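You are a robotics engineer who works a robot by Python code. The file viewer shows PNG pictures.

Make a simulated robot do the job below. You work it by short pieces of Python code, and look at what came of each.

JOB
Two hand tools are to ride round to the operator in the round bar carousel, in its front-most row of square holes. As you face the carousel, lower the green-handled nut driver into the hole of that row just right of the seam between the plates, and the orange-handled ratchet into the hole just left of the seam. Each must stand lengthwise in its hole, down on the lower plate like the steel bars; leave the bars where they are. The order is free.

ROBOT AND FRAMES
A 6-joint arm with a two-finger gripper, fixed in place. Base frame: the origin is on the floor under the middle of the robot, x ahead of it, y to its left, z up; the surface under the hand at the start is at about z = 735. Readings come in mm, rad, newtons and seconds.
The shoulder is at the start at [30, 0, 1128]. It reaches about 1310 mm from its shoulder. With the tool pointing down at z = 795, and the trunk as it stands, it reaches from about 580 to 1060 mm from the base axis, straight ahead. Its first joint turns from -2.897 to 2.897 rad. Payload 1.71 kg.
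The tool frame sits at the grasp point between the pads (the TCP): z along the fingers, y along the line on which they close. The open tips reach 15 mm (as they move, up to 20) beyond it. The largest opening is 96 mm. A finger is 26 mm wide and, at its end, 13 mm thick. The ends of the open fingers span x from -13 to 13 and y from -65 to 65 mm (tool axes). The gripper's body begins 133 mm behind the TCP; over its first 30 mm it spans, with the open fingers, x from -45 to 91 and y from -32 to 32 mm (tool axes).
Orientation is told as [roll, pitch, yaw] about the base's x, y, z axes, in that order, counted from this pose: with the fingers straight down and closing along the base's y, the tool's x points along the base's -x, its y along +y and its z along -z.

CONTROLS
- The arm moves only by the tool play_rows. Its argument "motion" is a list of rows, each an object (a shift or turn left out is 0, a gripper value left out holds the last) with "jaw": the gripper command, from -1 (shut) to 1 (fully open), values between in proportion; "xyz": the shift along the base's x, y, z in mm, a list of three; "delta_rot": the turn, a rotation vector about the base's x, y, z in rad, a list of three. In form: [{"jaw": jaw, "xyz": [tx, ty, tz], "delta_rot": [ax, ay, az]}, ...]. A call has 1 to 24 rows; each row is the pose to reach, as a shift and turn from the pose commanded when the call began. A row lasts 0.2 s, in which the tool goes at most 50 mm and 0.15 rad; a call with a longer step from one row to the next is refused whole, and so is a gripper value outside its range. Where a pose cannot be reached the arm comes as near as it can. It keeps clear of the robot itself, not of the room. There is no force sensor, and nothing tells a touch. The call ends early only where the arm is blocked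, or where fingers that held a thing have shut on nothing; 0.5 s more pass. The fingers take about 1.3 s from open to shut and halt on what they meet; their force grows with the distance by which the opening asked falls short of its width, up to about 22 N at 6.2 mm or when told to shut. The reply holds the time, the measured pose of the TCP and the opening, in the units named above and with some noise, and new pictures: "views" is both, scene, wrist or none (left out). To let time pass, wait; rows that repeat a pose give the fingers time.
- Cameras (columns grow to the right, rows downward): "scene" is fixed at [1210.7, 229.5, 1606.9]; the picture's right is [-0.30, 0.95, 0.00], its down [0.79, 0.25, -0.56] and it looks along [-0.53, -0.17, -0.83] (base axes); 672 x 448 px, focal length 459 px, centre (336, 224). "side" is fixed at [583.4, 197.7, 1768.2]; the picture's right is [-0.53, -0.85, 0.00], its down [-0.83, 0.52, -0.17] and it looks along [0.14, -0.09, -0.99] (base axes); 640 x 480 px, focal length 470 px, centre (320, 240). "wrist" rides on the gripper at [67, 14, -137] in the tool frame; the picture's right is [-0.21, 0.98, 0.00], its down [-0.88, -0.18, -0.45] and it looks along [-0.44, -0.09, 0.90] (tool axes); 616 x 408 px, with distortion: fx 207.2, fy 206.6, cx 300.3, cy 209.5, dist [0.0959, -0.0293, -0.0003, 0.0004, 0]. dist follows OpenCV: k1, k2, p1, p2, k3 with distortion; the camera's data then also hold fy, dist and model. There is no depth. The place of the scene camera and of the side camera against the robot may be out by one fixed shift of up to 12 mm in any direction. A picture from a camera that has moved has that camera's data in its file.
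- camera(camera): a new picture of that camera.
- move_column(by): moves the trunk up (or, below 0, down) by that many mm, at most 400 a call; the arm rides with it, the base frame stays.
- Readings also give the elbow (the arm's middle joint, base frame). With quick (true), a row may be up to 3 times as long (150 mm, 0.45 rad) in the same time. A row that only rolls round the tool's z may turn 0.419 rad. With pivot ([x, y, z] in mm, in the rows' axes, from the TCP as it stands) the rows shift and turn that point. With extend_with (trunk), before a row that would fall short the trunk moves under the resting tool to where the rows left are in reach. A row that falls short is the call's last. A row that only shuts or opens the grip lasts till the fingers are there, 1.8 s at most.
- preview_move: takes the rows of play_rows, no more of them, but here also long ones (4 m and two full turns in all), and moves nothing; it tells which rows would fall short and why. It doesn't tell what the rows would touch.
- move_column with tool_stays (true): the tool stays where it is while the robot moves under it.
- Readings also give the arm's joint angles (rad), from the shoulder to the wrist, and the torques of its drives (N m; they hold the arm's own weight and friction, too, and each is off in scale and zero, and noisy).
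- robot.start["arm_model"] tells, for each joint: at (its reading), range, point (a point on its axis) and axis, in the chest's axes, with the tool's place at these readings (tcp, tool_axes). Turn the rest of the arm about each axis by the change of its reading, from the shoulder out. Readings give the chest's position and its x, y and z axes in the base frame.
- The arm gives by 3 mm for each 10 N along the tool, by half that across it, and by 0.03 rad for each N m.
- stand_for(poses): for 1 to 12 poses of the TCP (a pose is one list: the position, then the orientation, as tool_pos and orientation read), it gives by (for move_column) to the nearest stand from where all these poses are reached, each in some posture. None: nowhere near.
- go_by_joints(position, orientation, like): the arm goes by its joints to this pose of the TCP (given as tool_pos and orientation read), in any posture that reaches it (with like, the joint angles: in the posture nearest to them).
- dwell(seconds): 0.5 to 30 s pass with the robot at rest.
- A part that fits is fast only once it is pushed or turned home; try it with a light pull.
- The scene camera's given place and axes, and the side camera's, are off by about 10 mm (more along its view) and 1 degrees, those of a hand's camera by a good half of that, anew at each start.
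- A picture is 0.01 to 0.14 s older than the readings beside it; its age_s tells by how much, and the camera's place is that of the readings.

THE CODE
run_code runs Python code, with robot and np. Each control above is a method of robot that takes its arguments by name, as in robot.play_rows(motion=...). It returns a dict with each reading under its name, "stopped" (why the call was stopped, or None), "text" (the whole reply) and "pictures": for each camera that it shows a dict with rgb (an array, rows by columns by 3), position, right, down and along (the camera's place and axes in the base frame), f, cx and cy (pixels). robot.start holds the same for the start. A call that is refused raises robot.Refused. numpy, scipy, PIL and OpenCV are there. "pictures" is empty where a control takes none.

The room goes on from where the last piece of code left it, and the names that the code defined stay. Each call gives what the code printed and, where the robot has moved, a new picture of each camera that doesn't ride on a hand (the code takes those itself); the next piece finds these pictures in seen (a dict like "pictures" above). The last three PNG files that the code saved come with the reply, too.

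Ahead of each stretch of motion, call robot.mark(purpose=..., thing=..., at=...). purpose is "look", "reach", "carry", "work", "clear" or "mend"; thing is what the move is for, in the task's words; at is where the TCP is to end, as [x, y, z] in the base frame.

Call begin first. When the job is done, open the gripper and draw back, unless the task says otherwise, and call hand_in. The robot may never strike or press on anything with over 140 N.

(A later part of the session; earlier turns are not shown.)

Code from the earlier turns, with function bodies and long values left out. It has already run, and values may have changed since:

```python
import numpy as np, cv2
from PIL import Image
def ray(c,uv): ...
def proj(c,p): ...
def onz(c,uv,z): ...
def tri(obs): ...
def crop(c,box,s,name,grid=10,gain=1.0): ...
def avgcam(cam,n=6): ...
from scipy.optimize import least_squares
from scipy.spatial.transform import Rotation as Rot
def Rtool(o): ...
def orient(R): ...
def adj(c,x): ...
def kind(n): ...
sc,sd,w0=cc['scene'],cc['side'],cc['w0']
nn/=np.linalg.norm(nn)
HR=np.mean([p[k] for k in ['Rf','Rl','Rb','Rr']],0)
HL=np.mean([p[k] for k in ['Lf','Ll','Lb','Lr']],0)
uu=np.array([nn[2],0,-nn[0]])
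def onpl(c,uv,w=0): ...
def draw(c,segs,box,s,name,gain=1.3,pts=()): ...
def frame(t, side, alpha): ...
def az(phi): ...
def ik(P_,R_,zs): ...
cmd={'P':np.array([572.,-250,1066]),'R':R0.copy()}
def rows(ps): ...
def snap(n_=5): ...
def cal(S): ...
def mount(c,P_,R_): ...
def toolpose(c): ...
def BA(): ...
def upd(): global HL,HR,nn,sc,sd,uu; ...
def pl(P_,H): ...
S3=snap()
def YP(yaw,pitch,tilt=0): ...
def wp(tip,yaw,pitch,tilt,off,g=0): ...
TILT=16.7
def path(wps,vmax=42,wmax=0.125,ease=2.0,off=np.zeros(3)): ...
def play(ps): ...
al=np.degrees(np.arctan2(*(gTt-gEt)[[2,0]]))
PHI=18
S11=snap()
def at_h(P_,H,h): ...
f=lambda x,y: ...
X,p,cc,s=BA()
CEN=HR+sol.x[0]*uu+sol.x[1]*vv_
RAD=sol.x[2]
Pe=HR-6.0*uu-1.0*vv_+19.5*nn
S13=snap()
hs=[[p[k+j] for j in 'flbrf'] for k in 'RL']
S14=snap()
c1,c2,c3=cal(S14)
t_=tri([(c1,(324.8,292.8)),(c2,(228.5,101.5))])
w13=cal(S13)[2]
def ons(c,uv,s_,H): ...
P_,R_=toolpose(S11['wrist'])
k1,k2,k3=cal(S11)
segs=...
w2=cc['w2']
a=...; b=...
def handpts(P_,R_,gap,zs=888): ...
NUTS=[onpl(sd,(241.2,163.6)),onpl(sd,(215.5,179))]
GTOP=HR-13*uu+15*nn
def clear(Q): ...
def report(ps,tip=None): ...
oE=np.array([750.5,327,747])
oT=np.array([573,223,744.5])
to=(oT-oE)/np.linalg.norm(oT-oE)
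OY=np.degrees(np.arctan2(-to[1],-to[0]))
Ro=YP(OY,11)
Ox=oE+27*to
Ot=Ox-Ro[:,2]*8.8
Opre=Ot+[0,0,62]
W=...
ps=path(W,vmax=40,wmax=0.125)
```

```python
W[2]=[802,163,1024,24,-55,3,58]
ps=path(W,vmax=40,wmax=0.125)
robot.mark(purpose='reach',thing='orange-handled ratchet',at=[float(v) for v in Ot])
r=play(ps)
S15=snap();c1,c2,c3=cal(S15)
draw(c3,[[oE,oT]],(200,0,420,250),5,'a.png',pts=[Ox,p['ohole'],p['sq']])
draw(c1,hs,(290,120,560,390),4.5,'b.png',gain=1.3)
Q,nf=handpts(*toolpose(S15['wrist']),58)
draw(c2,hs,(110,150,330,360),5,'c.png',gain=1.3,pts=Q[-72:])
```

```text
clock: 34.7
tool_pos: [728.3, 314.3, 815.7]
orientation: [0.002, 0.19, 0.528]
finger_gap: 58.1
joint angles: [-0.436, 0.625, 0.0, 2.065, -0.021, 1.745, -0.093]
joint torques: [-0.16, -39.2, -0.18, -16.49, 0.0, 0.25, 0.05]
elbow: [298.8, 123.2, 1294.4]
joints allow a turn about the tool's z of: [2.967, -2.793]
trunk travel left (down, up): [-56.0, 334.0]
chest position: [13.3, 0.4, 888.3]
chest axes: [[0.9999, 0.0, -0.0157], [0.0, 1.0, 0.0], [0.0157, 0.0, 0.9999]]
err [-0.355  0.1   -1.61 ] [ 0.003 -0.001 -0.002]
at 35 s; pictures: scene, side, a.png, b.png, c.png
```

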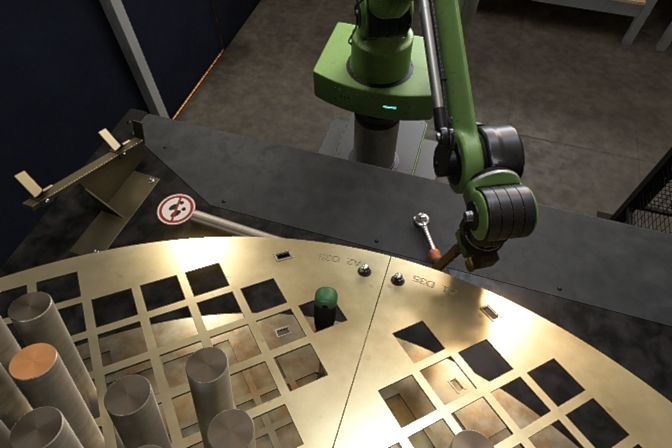

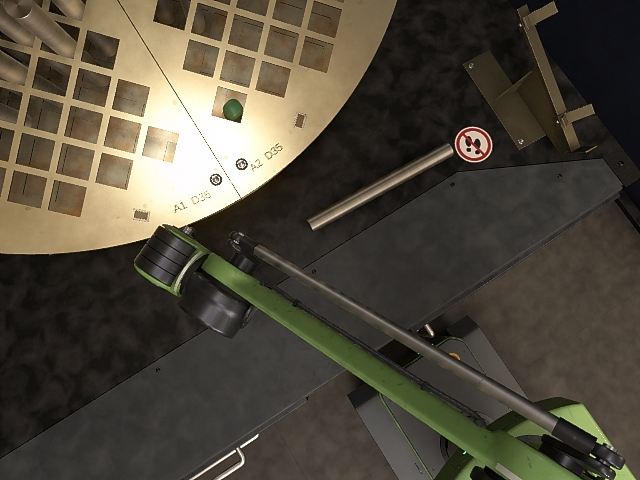

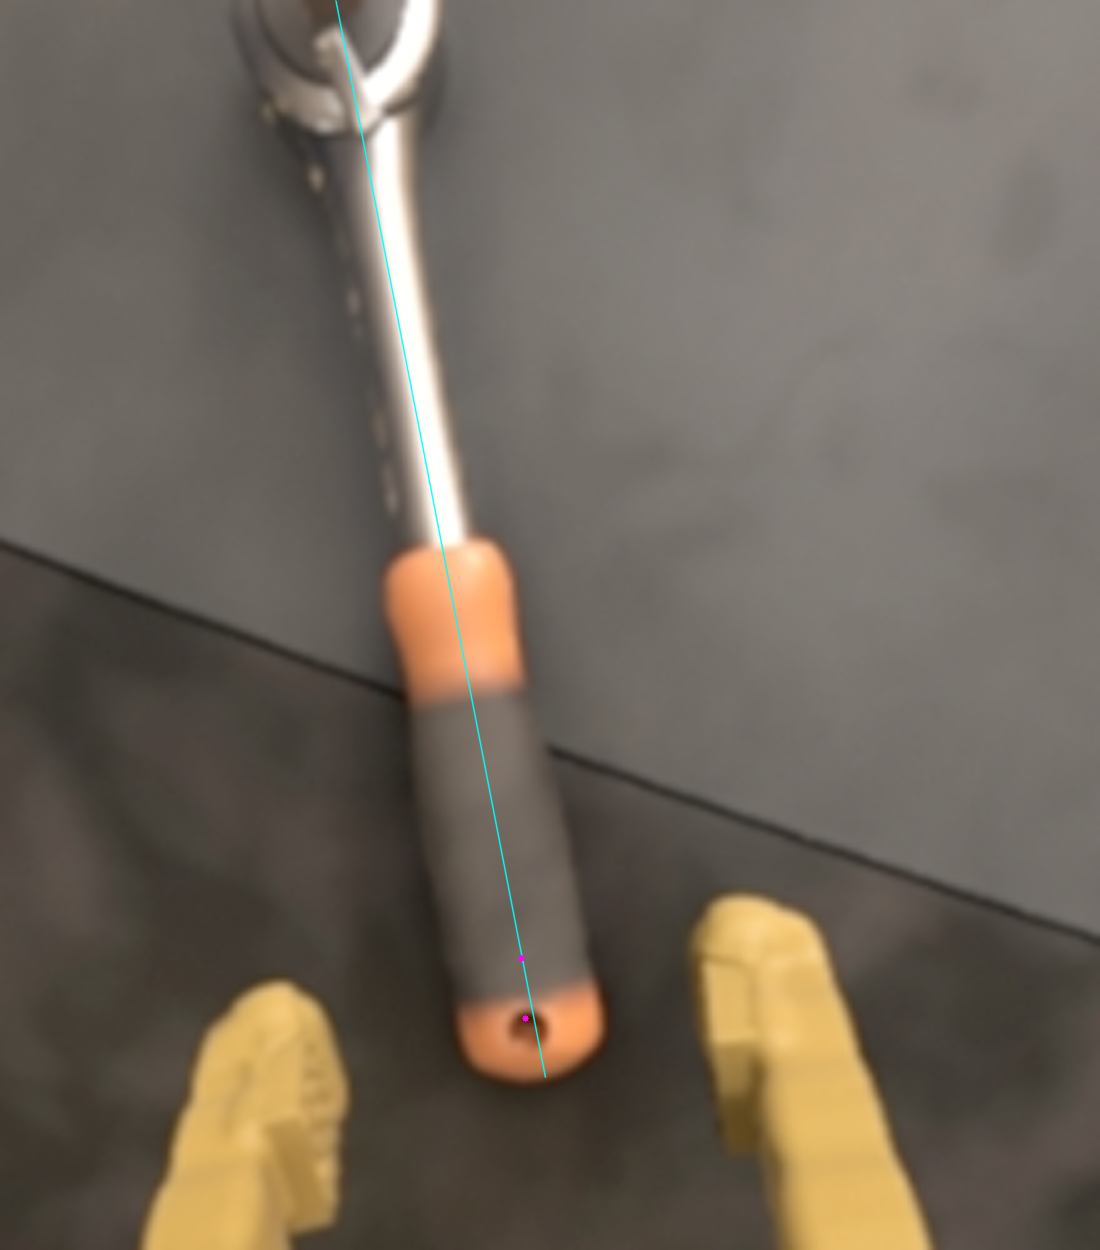

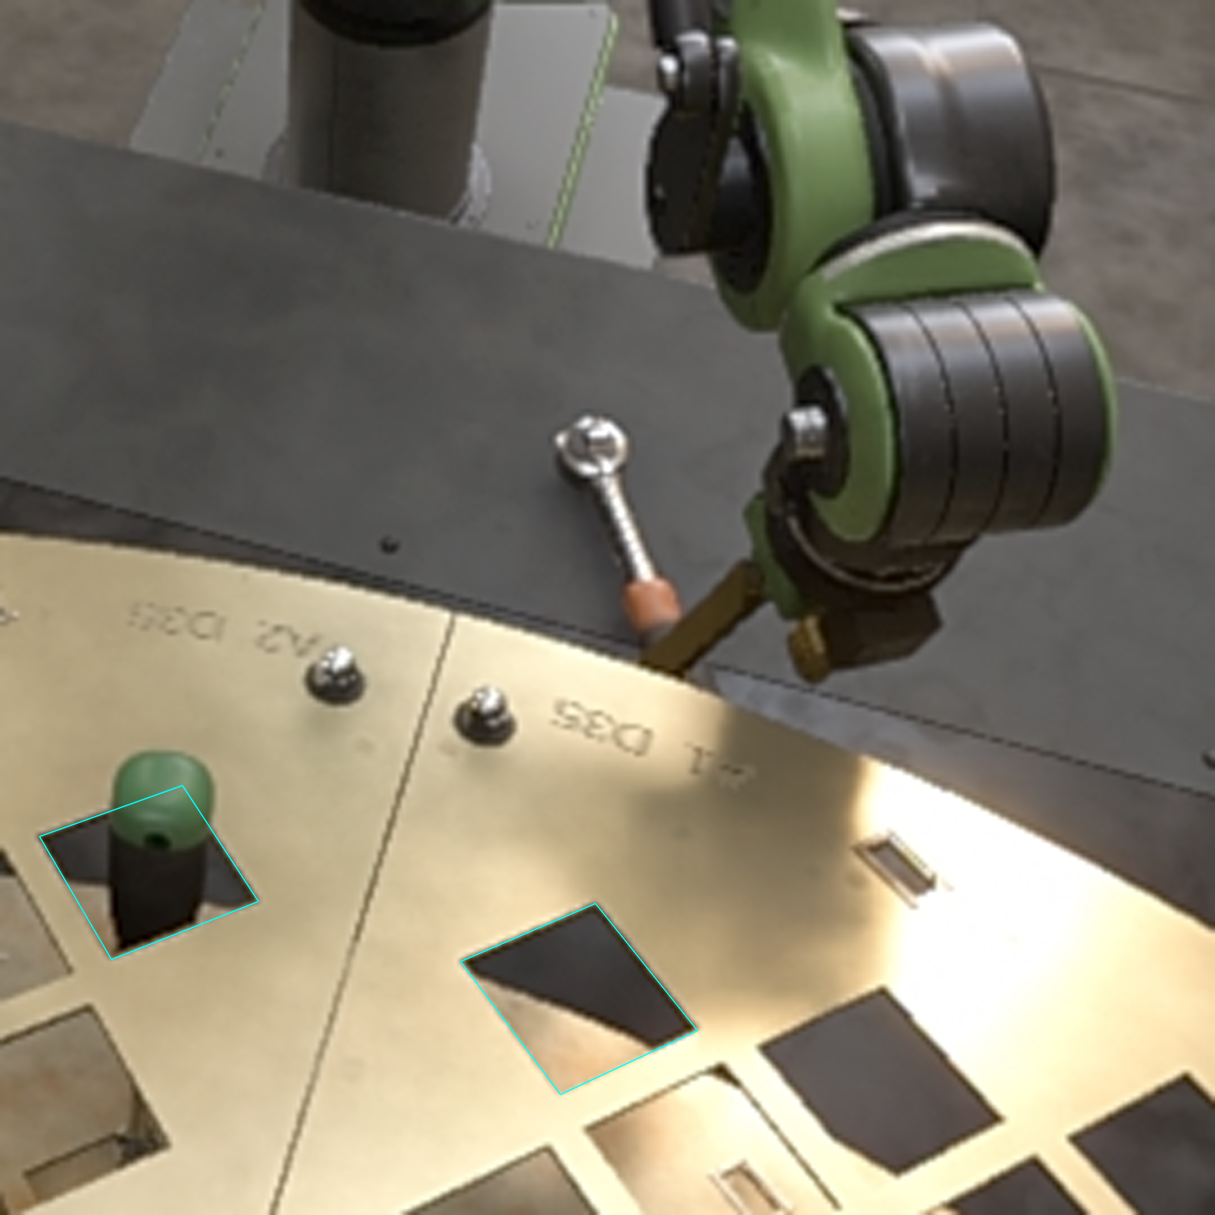

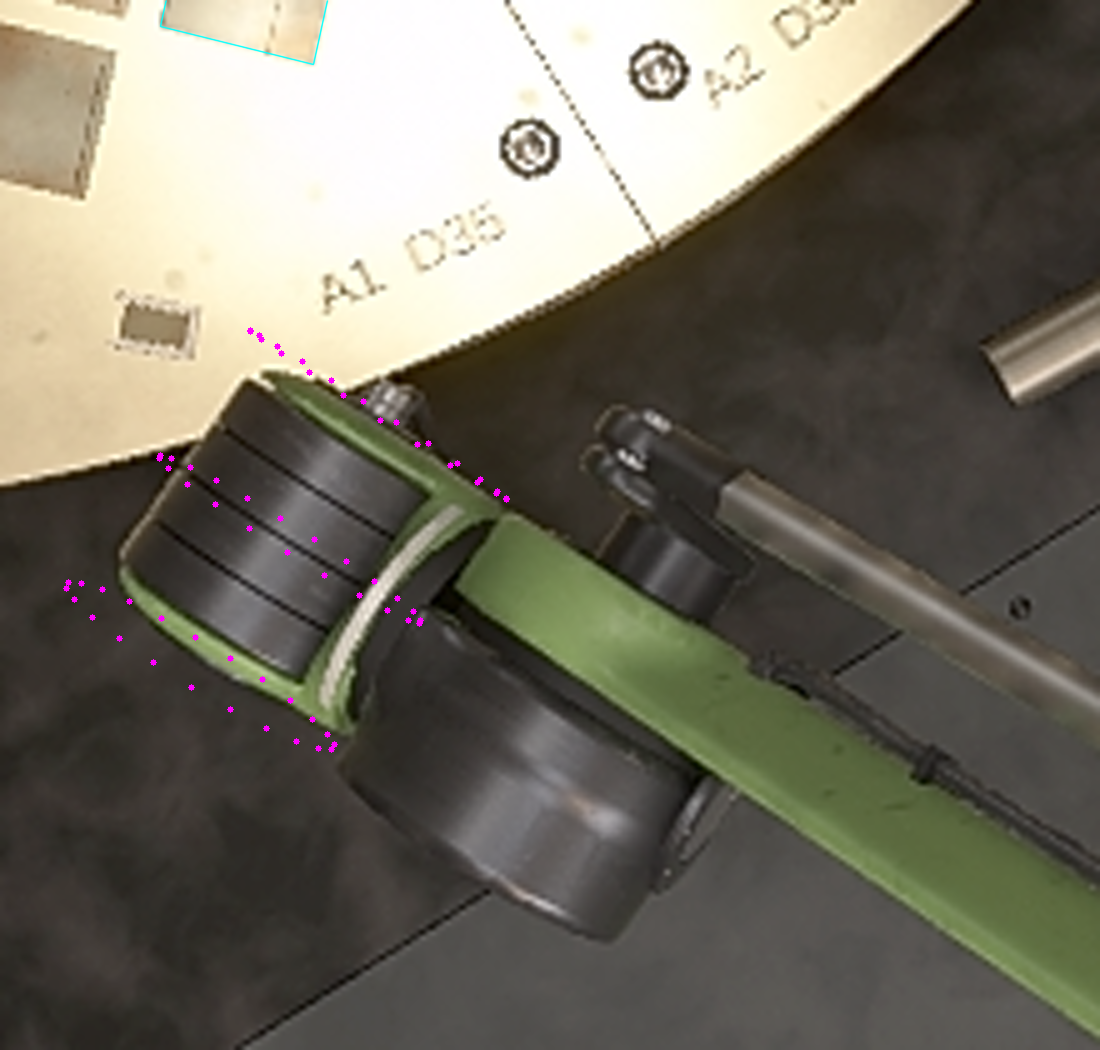

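```python
f=lambda x,y:(200+x/5-0.5,y/5-0.5)
a,b=onz(c3,f(457,1008),747),onz(c3,f(600,982),747);m1=(a+b)/2;print(m1,np.linalg.norm(a-b))
a,b=onz(c3,f(385,595),747),onz(c3,f(513,572),747);m2=(a+b)/2;print(m2,np.linalg.norm(a-b))
e=onz(c3,f(543,1081),747);print(e)
oE=np.array([751.3,326.7,747]);to=(oT-oE)/np.linalg.norm(oT-oE);OY=np.degrees(np.arctan2(-to[1],-to[0]))
print(np.cross(to,m1-oE)[2],np.cross(to,m2-oE)[2],(e-oE)@to)
Ro=YP(OY,10);Ox=oE+29*to;Ot=Ox-Ro[:,2]*9;print(Ot)
robot.mark(purpose='reach',thing='orange-handled ratchet',at=[float(v) for v in Ot])
ps=path([[*Opre,OY,11,0,58],[*Ot,OY,10,0,48]],vmax=20,ease=1.5)+[(Ot,Ro,0)]
r=play(ps)
S16=snap();c1,c2,c3=cal(S16)
draw(c3,[[oE,oT]],(200,40,420,280),5,'a.png',pts=[Ox,p['ohole']])
```

```text
[734.377 317.437 747.   ] 31.250569922261544
[663.621 276.262 747.   ] 24.851263472615003
[751.569 327.012 747.   ]
-0.5006928483792343 -0.4809073709786489 -0.38958726185348164
[727.584 312.907 755.512]
clock: 37.0
tool_pos: [727.0, 313.9, 756.5]
orientation: [0.0, 0.171, 0.526]
finger_gap: 28.9
joint angles: [-0.436, 0.679, 0.0, 2.173, -0.021, 1.726, -0.093]
joint torques: [3.22, -40.2, -0.8, -13.01, -0.53, 0.28, -0.07]
elbow: [314.1, 133.7, 1277.6]
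joints allow a turn about the tool's z of: [2.967, -2.793]
trunk travel left (down, up): [-56.0, 334.0]
chest position: [13.3, 0.5, 888.3]
chest axes: [[0.9999, 0.0, -0.0156], [0.0, 1.0, -0.0001], [0.0156, 0.0001, 0.9999]]
err [-0.584  0.993  0.988] [ 0.002 -0.003 -0.001]
at 37 s; pictures: scene, side, a.png
```

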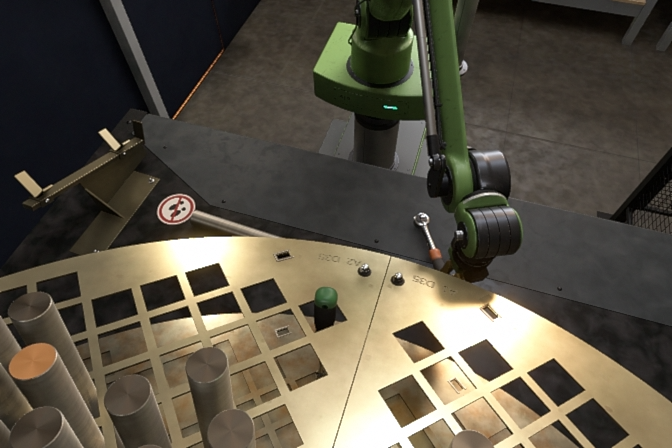

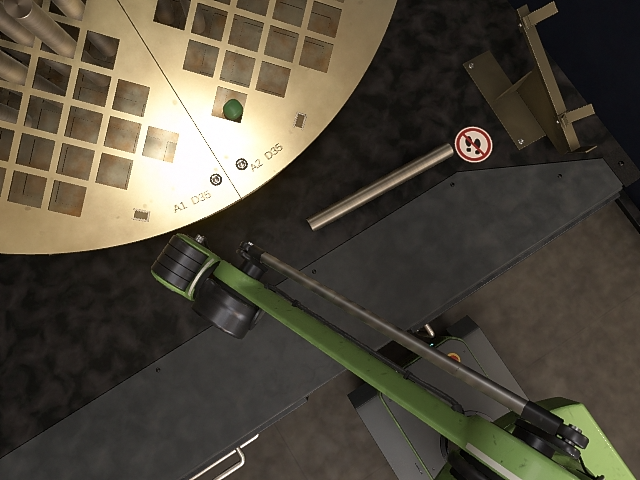

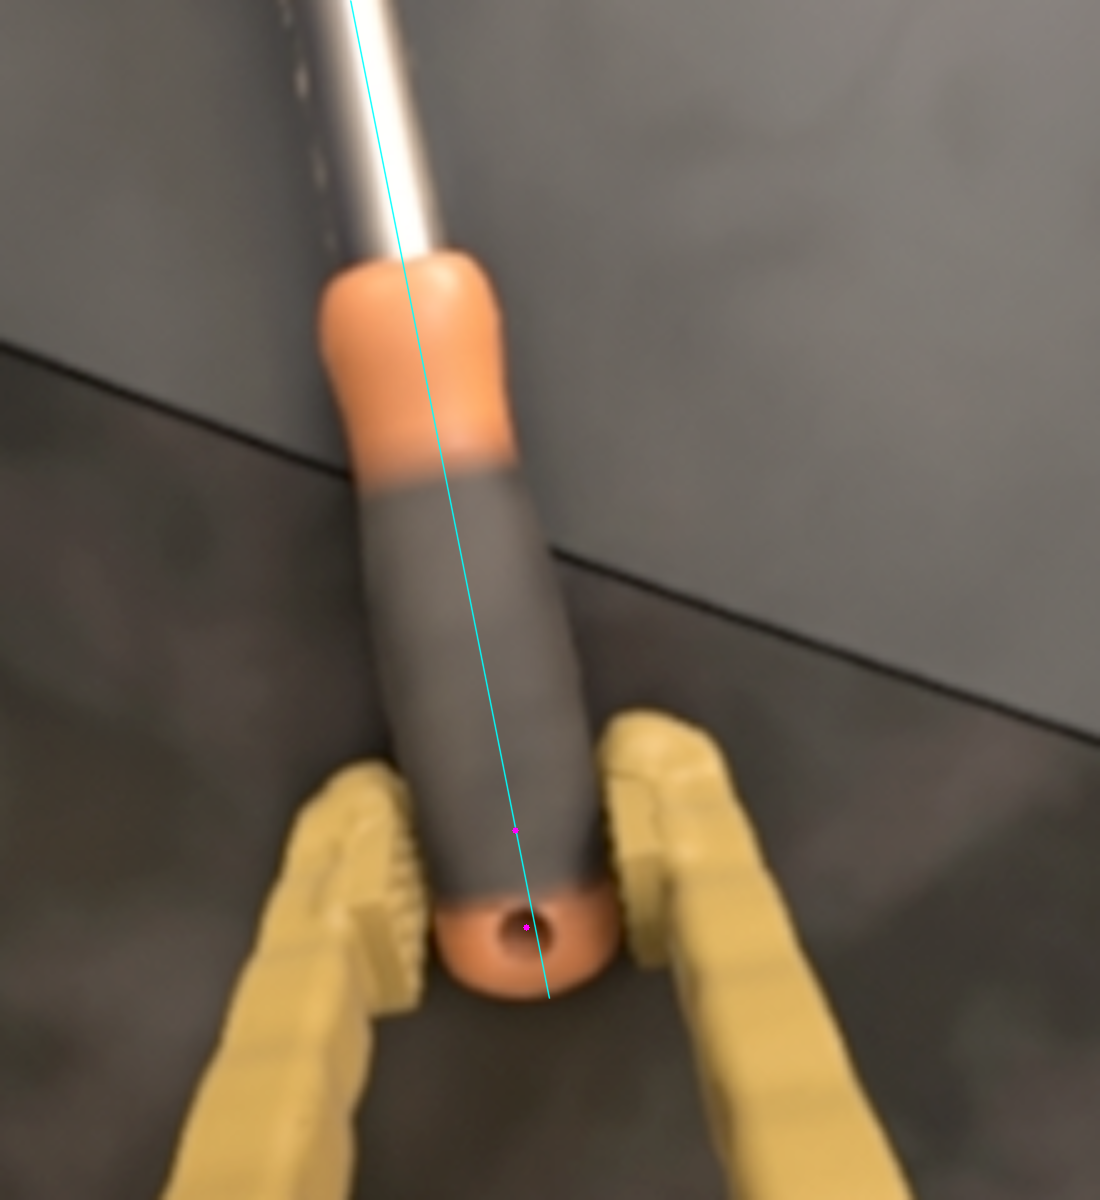

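```python
P3,R3=toolpose(S16['wrist'])
oEt,oTt=R3.T@(oE-P3),R3.T@(oT-P3);sqt=R3.T@(p['sq']-P3);oht=R3.T@(p['ohole']-P3);print(oEt,oTt,sqt,np.degrees(np.arctan2(*(oTt-oEt)[[2,0]])))
robot.mark(purpose='carry',thing='orange-handled ratchet',at=[float(v) for v in HL+17*nn-10*uu])
ps=path([[*Ot,OY,10,0,0],[*(Ot+[-4,-2,35]),OY,10,0,0]],vmax=14,ease=1.5)
r=play(ps)
S17=snap();c1,c2,c3=cal(S17);P_,R_=toolpose(S17['wrist']);sg=[[P_+R_@oEt,P_+R_@oTt]]
draw(c3,sg,(200,40,420,280),5,'a.png',pts=[P_+R_@oht])
draw(c1,sg,(390,180,490,290),9,'b.png',gain=1.6,pts=[P_+R_@sqt])
```

```text
[-28.578   0.322   4.397] [174.303   0.534  41.681] [160.248   1.111  17.185] 10.413225642802356
clock: 38.3
tool_pos: [724.9, 310.6, 788.6]
orientation: [0.002, 0.175, 0.527]
finger_gap: 28.9
joint angles: [-0.435, 0.635, 0.0, 2.121, -0.021, 1.733, -0.094]
joint torques: [0.45, -39.09, -0.14, -16.09, -0.06, 0.35, -0.01]
elbow: [303.8, 126.5, 1293.2]
joints allow a turn about the tool's z of: [2.967, -2.793]
trunk travel left (down, up): [-56.0, 334.0]
chest position: [13.4, 0.5, 888.3]
chest axes: [[0.9999, 0.0, -0.0158], [0.0, 1.0, -0.0001], [0.0158, 0.0001, 0.9999]]
err [ 1.316 -0.307 -1.912] [ 0.001  0.001 -0.   ]
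at 38 s; pictures: scene, side, a.png, b.png
```

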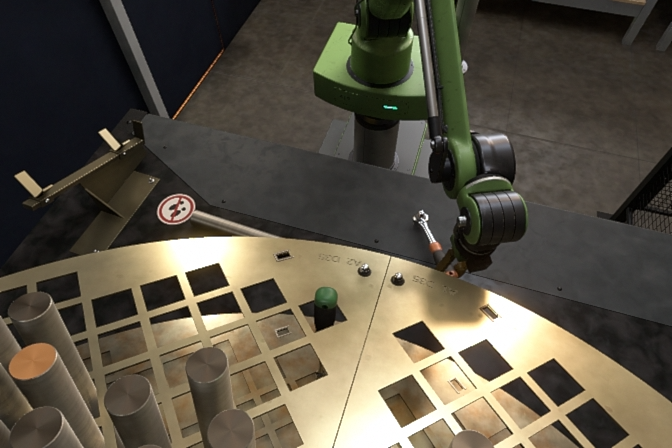

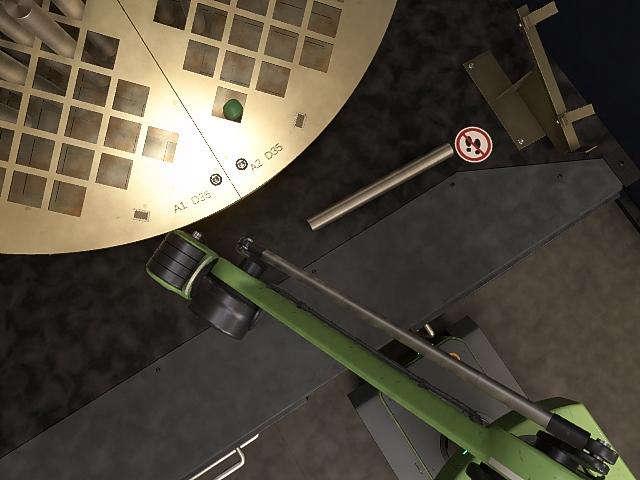

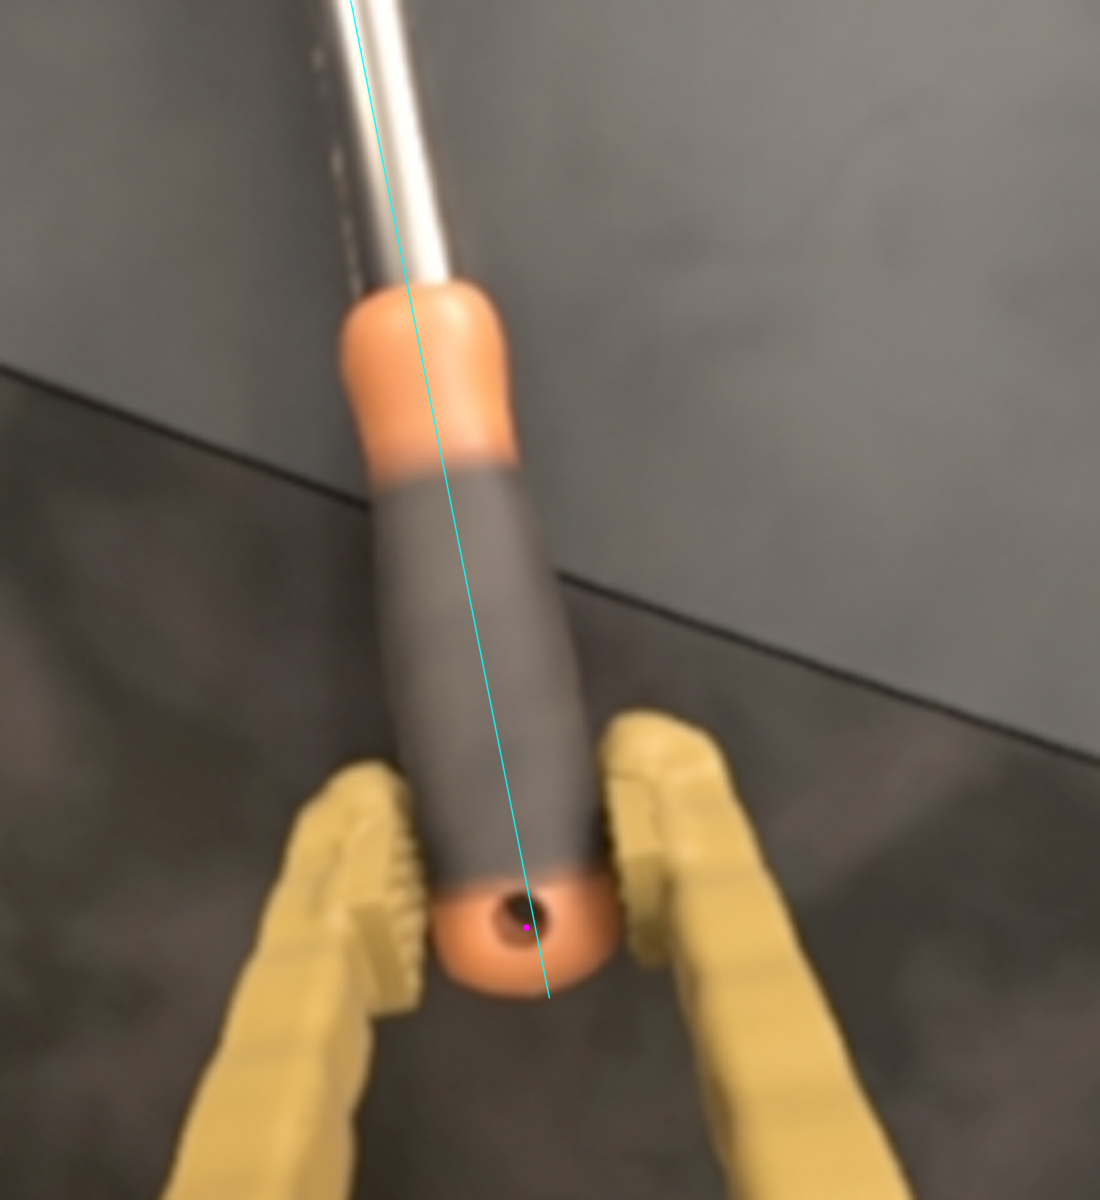

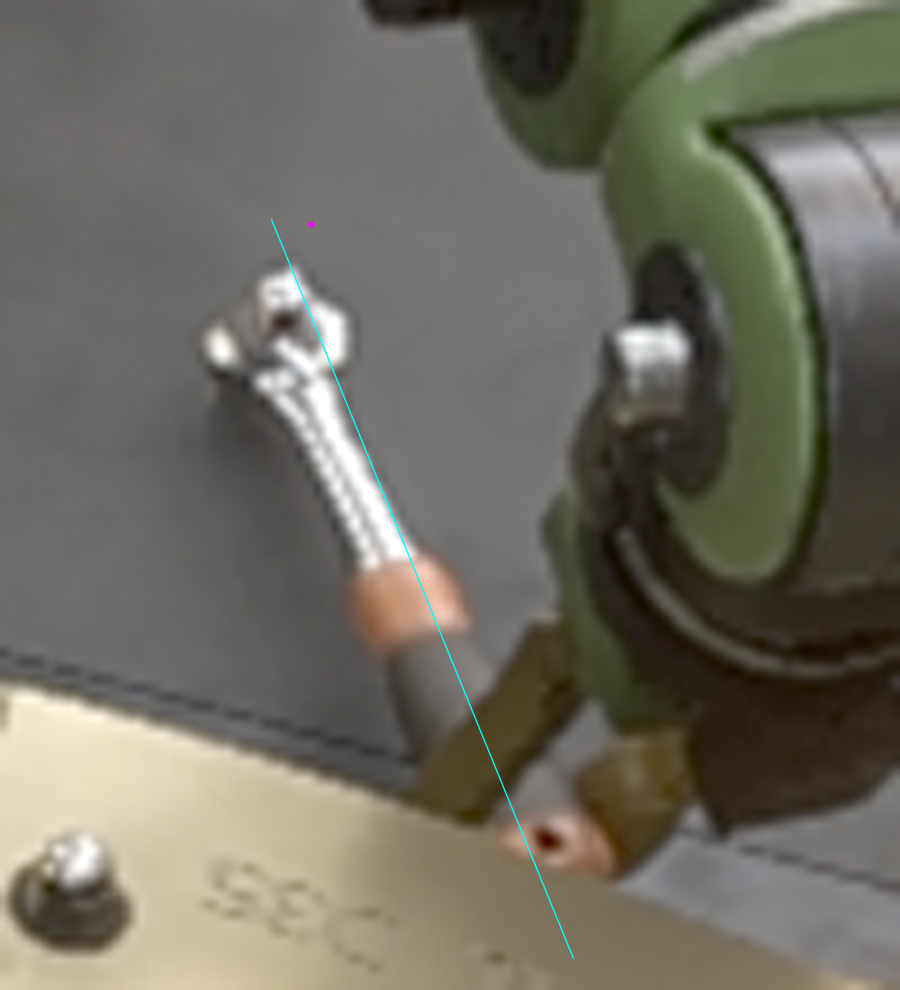

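```python
f=lambda x,y:np.array((200+x/5-0.5,40+y/5-0.5))
w16=cal(S16)[2]
# marks on the handle as it lay: hole, collar centre, square top
colW=onz(w16,f(410,325),747);colt=R3.T@(colW-P3)
def model(x,v): return Rot.from_rotvec([0,x[2],0]).as_matrix()@v+[x[0],x[3],x[1]]
def res(x):
    return np.r_[proj(c3,P_+R_@model(x,oht))-f(523,917),proj(c3,P_+R_@model(x,colt))-f(423,347),proj(c1,P_+R_@model(x,sqt))-(421,211.7),proj(c1,P_+R_@model(x,oht))-(450.2,272.9)]
s_=least_squares(res,[0,0,-.19,0]);print(s_.x,s_.fun)
oEt2,oTt2=model(s_.x,oEt),model(s_.x,oTt);print(oEt2,oTt2,P_+R_@oTt2)
Rr=Rot.from_rotvec([0,s_.x[2],0]).as_matrix()[np.ix_([0,2],[0,2])];print('pivot',np.linalg.solve(np.eye(2)-Rr,s_.x[:2]))
S18=snap();print(np.abs(S18['wrist']['rgb'].astype(int)-S17['wrist']['rgb']).max())
```

```text
[ 2.771 -1.502 -0.198  0.016] [-0.253 -0.183 -0.271 -0.003  0.782  0.22   0.739  0.137]
[-26.113   0.338  -2.813] [165.467   0.55   73.658] [572.31  222.448 746.818]
pivot [ 8.943 13.197]
4
at 38 s; pictures: none, as the robot has not moved
```

```python
oEt,oTt,sqt,oht,colt=[model(s_.x,v) for v in (oEt,oTt,sqt,oht,colt)]
al=np.degrees(np.arctan2(*(oTt-oEt)[[2,0]]));print(al)
tip0=cmd['P']+cmd['R']@oTt;print(tip0)
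W=[[*tip0,OY,10,0,0],[*tip0,29,-15,0,0],[*(tip0+[0,0,1]),22,-38,0,0],[*(tip0+[25,6,32]),12,-58,0,0]]
ps=path(W,vmax=28,wmax=0.105,off=oTt,ease=1.5);report(ps,oTt)
print(len(ps),robot.preview_move(motion=rows(ps))['text'])
```

```text
21.759912846047666
[571.39  223.026 746.706]
[722. 310. 798.] fing (72, 130, 243) body (41, 99, 203) [-0.43  0.64  2.12 -0.01  1.7  -0.1 ] tip [571. 223. 747.] (243, 285, 377)
[718. 307. 811.] fing (79, 131, 243) body (59, 111, 210) [-0.42  0.58  2.12 -0.01  1.62 -0.1 ] tip [571. 223. 747.] (238, 280, 373)
[712. 303. 828.] fing (94, 138, 247) body (76, 133, 223) [-0.42  0.51  2.13  0.    1.52 -0.1 ] tip [571. 223. 747.] (233, 276, 369)
[705. 298. 844.] fing (109, 151, 254) body (98, 143, 241) [-0.41  0.44  2.14  0.02  1.42 -0.11] tip [571. 223. 747.] (230, 273, 366)
[696. 292. 859.] fing (123, 163, 265) body (123, 158, 260) [-0.4   0.37  2.15  0.03  1.32 -0.11] tip [571. 223. 747.] (228, 270, 364)
[687. 284. 872.] fing (133, 174, 274) body (148, 176, 272) [-0.4   0.3   2.16  0.03  1.22 -0.1 ] tip [571. 223. 747.] (227, 270, 363)
[677. 275. 885.] fing (141, 182, 280) body (172, 197, 287) [-0.39  0.23  2.18  0.04  1.13 -0.08] tip [571. 223. 747.] (228, 270, 363)
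[666. 266. 895.] fing (146, 187, 284) body (197, 220, 304) [-0.39  0.17  2.19  0.03  1.03 -0.05] tip [571. 223. 747.] (229, 271, 363)
[654. 257. 905.] fing (151, 192, 287) body (222, 245, 325) [-0.39  0.12  2.21  0.    0.94 -0.01] tip [571. 223. 748.] (232, 273, 365)
[643. 249. 914.] fing (158, 197, 290) body (247, 270, 346) [-0.4   0.06  2.24 -0.03  0.84  0.05] tip [573. 223. 749.] (235, 276, 366)
[634. 242. 927.] fing (162, 201, 291) body (269, 293, 366) [-0.41  0.02  2.25 -0.1   0.76  0.13] tip [578. 224. 756.] (233, 274, 364)
[628. 238. 941.] fing (167, 204, 292) body (289, 314, 385) [-0.43 -0.02  2.26 -0.2   0.68  0.25] tip [585. 226. 765.] (229, 269, 359)
[623. 235. 952.] fing (171, 207, 293) body (304, 329, 399) [-0.45 -0.04  2.26 -0.31  0.63  0.38] tip [593. 228. 774.] (225, 265, 355)
[621. 234. 958.] fing (173, 208, 294) body (311, 336, 406) [-0.46 -0.05  2.27 -0.38  0.61  0.45] tip [596. 229. 779.] (223, 263, 353)
14 every row is in reach
at 38 s; pictures: scene, side
```

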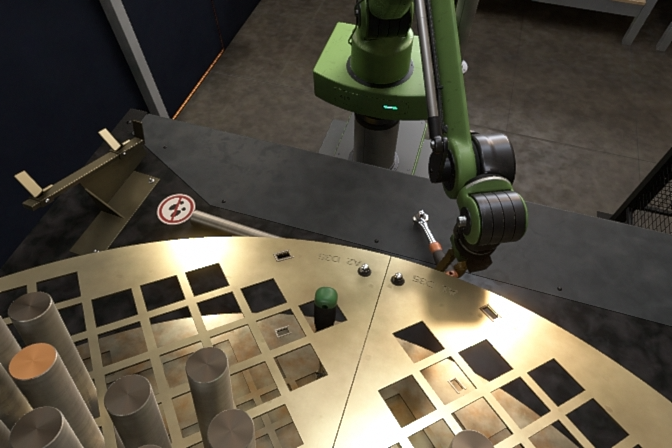

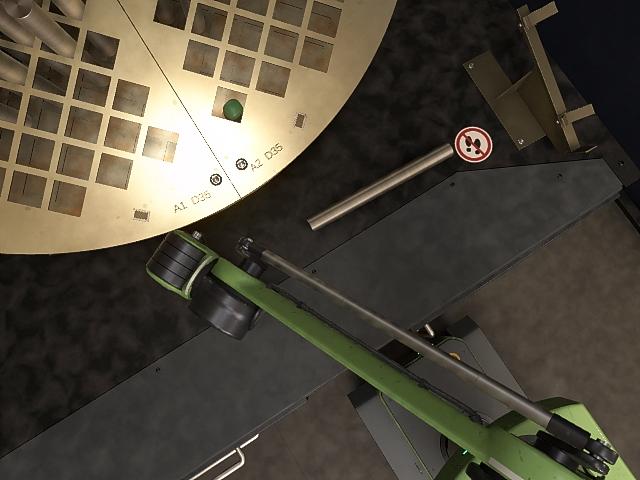

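```python
W=[[*tip0,OY,10,0,0],[*(tip0+[2,1,3]),29,-15,0,0],[*(tip0+[6,3,6]),23,-37,0,0],[*(tip0+[38,10,36]),13,-56,0,0]]
ps=path(W,vmax=28,wmax=0.105,off=oTt,ease=1.5)
r=play(ps)
S19=snap();c1,c2,c3=cal(S19);P_,R_=toolpose(S19['wrist']);sg=[[P_+R_@oEt,P_+R_@oTt]]
draw(c3,sg,(200,40,420,280),5,'a.png',pts=[P_+R_@oht,P_+R_@colt])
draw(c1,sg,(380,90,510,240),7,'b.png',gain=1.6,pts=[P_+R_@sqt,P_+R_@colt])
draw(c2,sg,(240,270,360,390),8,'c.png',gain=1.6,pts=[P_+R_@sqt,P_+R_@colt])
```

```text
clock: 41.6
tool_pos: [640.1, 240.7, 961.5]
orientation: [0.004, -0.974, 0.23]
finger_gap: 28.9
joint angles: [-0.459, -0.066, 0.0, 2.217, -0.332, 0.62, 0.4]
joint torques: [0.47, -14.62, 0.28, -16.15, -0.37, -0.99, -0.01]
elbow: [1.2, -16.2, 1390.0]
joints allow a turn about the tool's z of: [2.618, -3.316]
trunk travel left (down, up): [-56.0, 334.0]
chest position: [13.3, 0.5, 888.2]
chest axes: [[0.9999, 0.0, -0.0157], [0.0, 1.0, -0.0001], [0.0157, 0.0001, 0.9999]]
err [-0.07   1.132  0.427] [0.001 0.004 0.006]
at 42 s; pictures: scene, side, a.png, b.png, c.png
```

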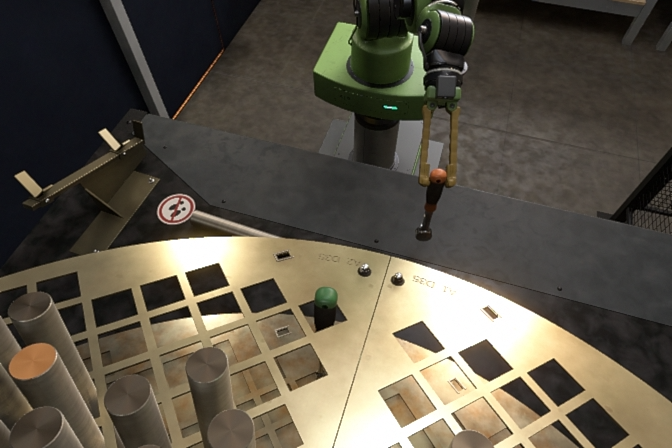

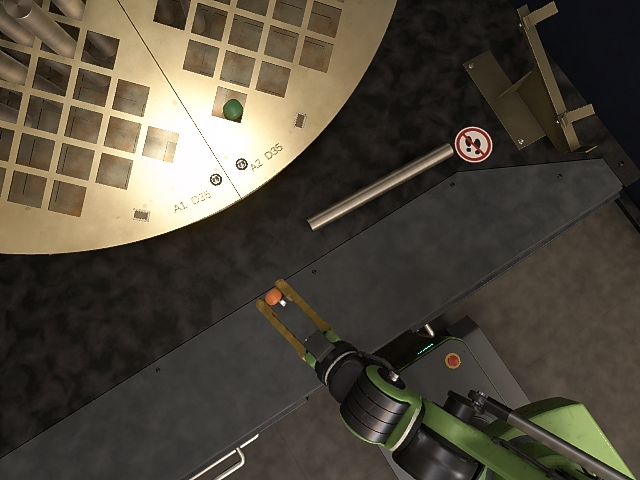

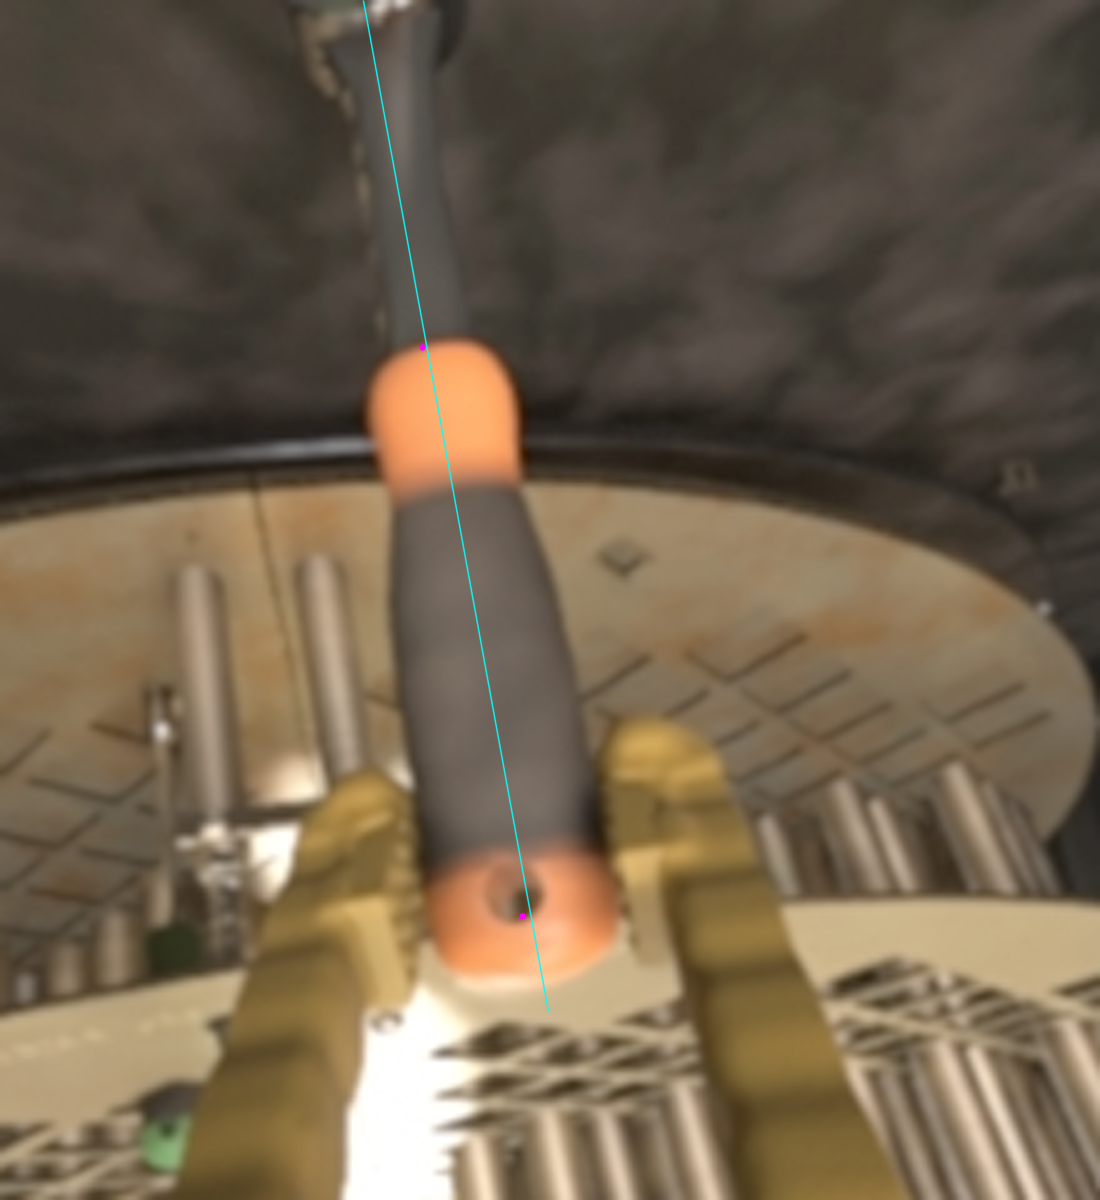

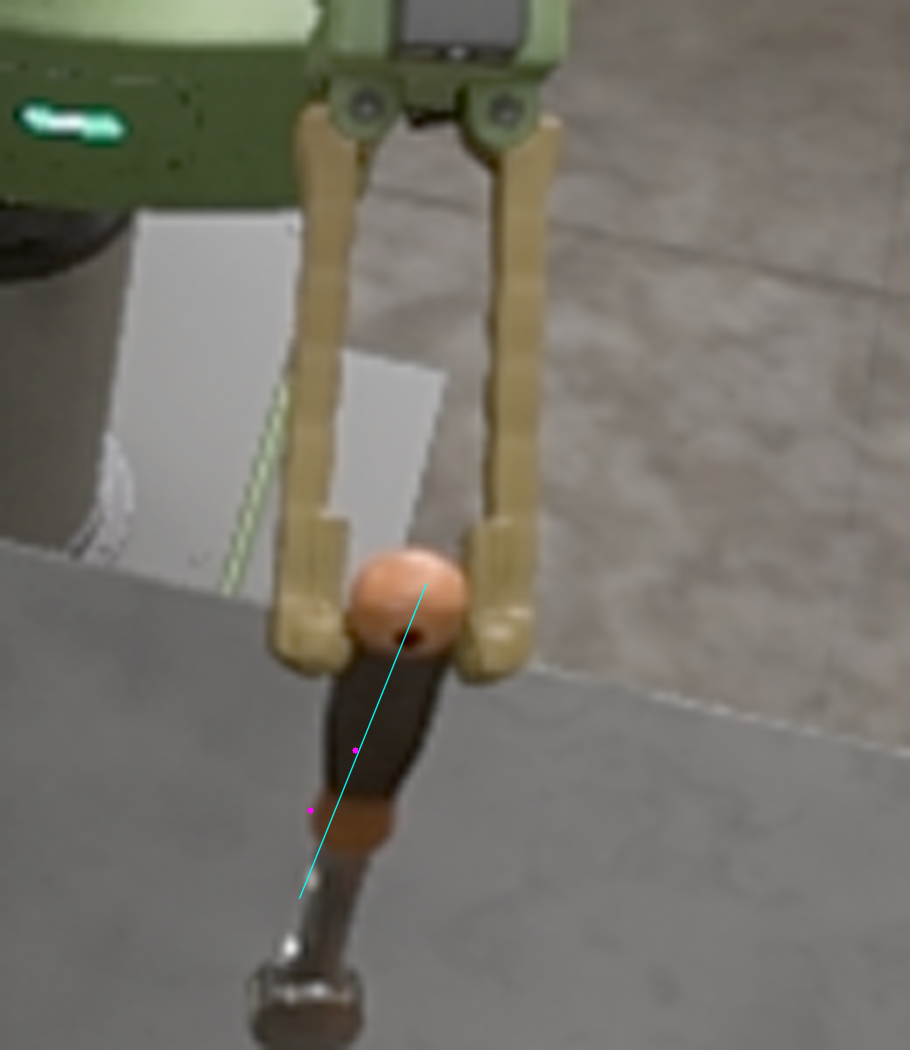

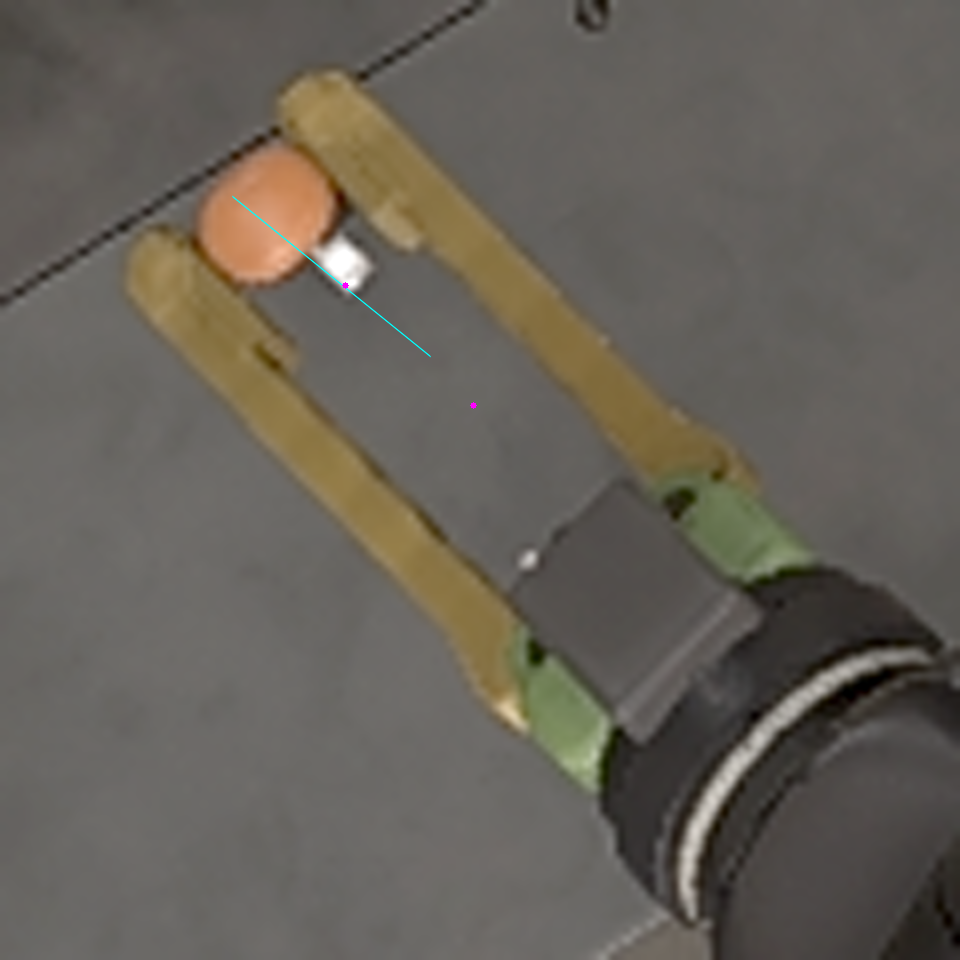

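```python
S20=snap();print(np.abs(S20['wrist']['rgb'].astype(int)-S19['wrist']['rgb']).max())
c1,c2,c3=cal(S20)
ax=(oTt-oEt)/np.linalg.norm(oTt-oEt);capt=oEt+9*ax;headt=oTt-18*ax
def res(x):
    w_=lambda v:P_+R_@model(x,v)
    return np.r_[proj(c3,w_(oht))-f(513,892),proj(c3,w_(colt))-f(443,405),proj(c1,w_(headt))-(423.3,233.8),proj(c1,w_(capt))-(438,175.3),proj(c2,w_(capt))-(273,296.3),proj(c2,w_(sqt))-(284.2,304.2),proj(c1,w_(colt))-(430,206.5)]
s_=least_squares(res,[0,0,-.25,0]);print(s_.x,s_.fun)
oEt2,oTt2=model(s_.x,oEt),model(s_.x,oTt);print(oEt2,oTt2,P_+R_@oTt2,R_@(oTt2-oEt2)/206, np.degrees(np.arctan2(*(oTt2-oEt2)[[2,0]])))
Rr=Rot.from_rotvec([0,s_.x[2],0]).as_matrix()[np.ix_([0,2],[0,2])];print('pivot',np.linalg.solve(np.eye(2)-Rr,s_.x[:2]))
crop(S20['wrist'],(200,150,290,240),11,'a.png',gain=1.3)
```

```text
6
[ 1.972  2.479 -0.267 -0.709] [-0.368 -0.947 -0.762  0.627  0.231 -0.486  0.745 -1.232 -1.449 -0.182 -0.399  0.43   0.024 -0.134]
[-22.477  -0.371  -7.114] [142.188  -0.159 117.128] [655.551 244.284 778.285] [ 0.048  0.015 -1.   ] 37.03508283802371
pivot [-8.258  8.594]
at 42 s; pictures: a.png
```

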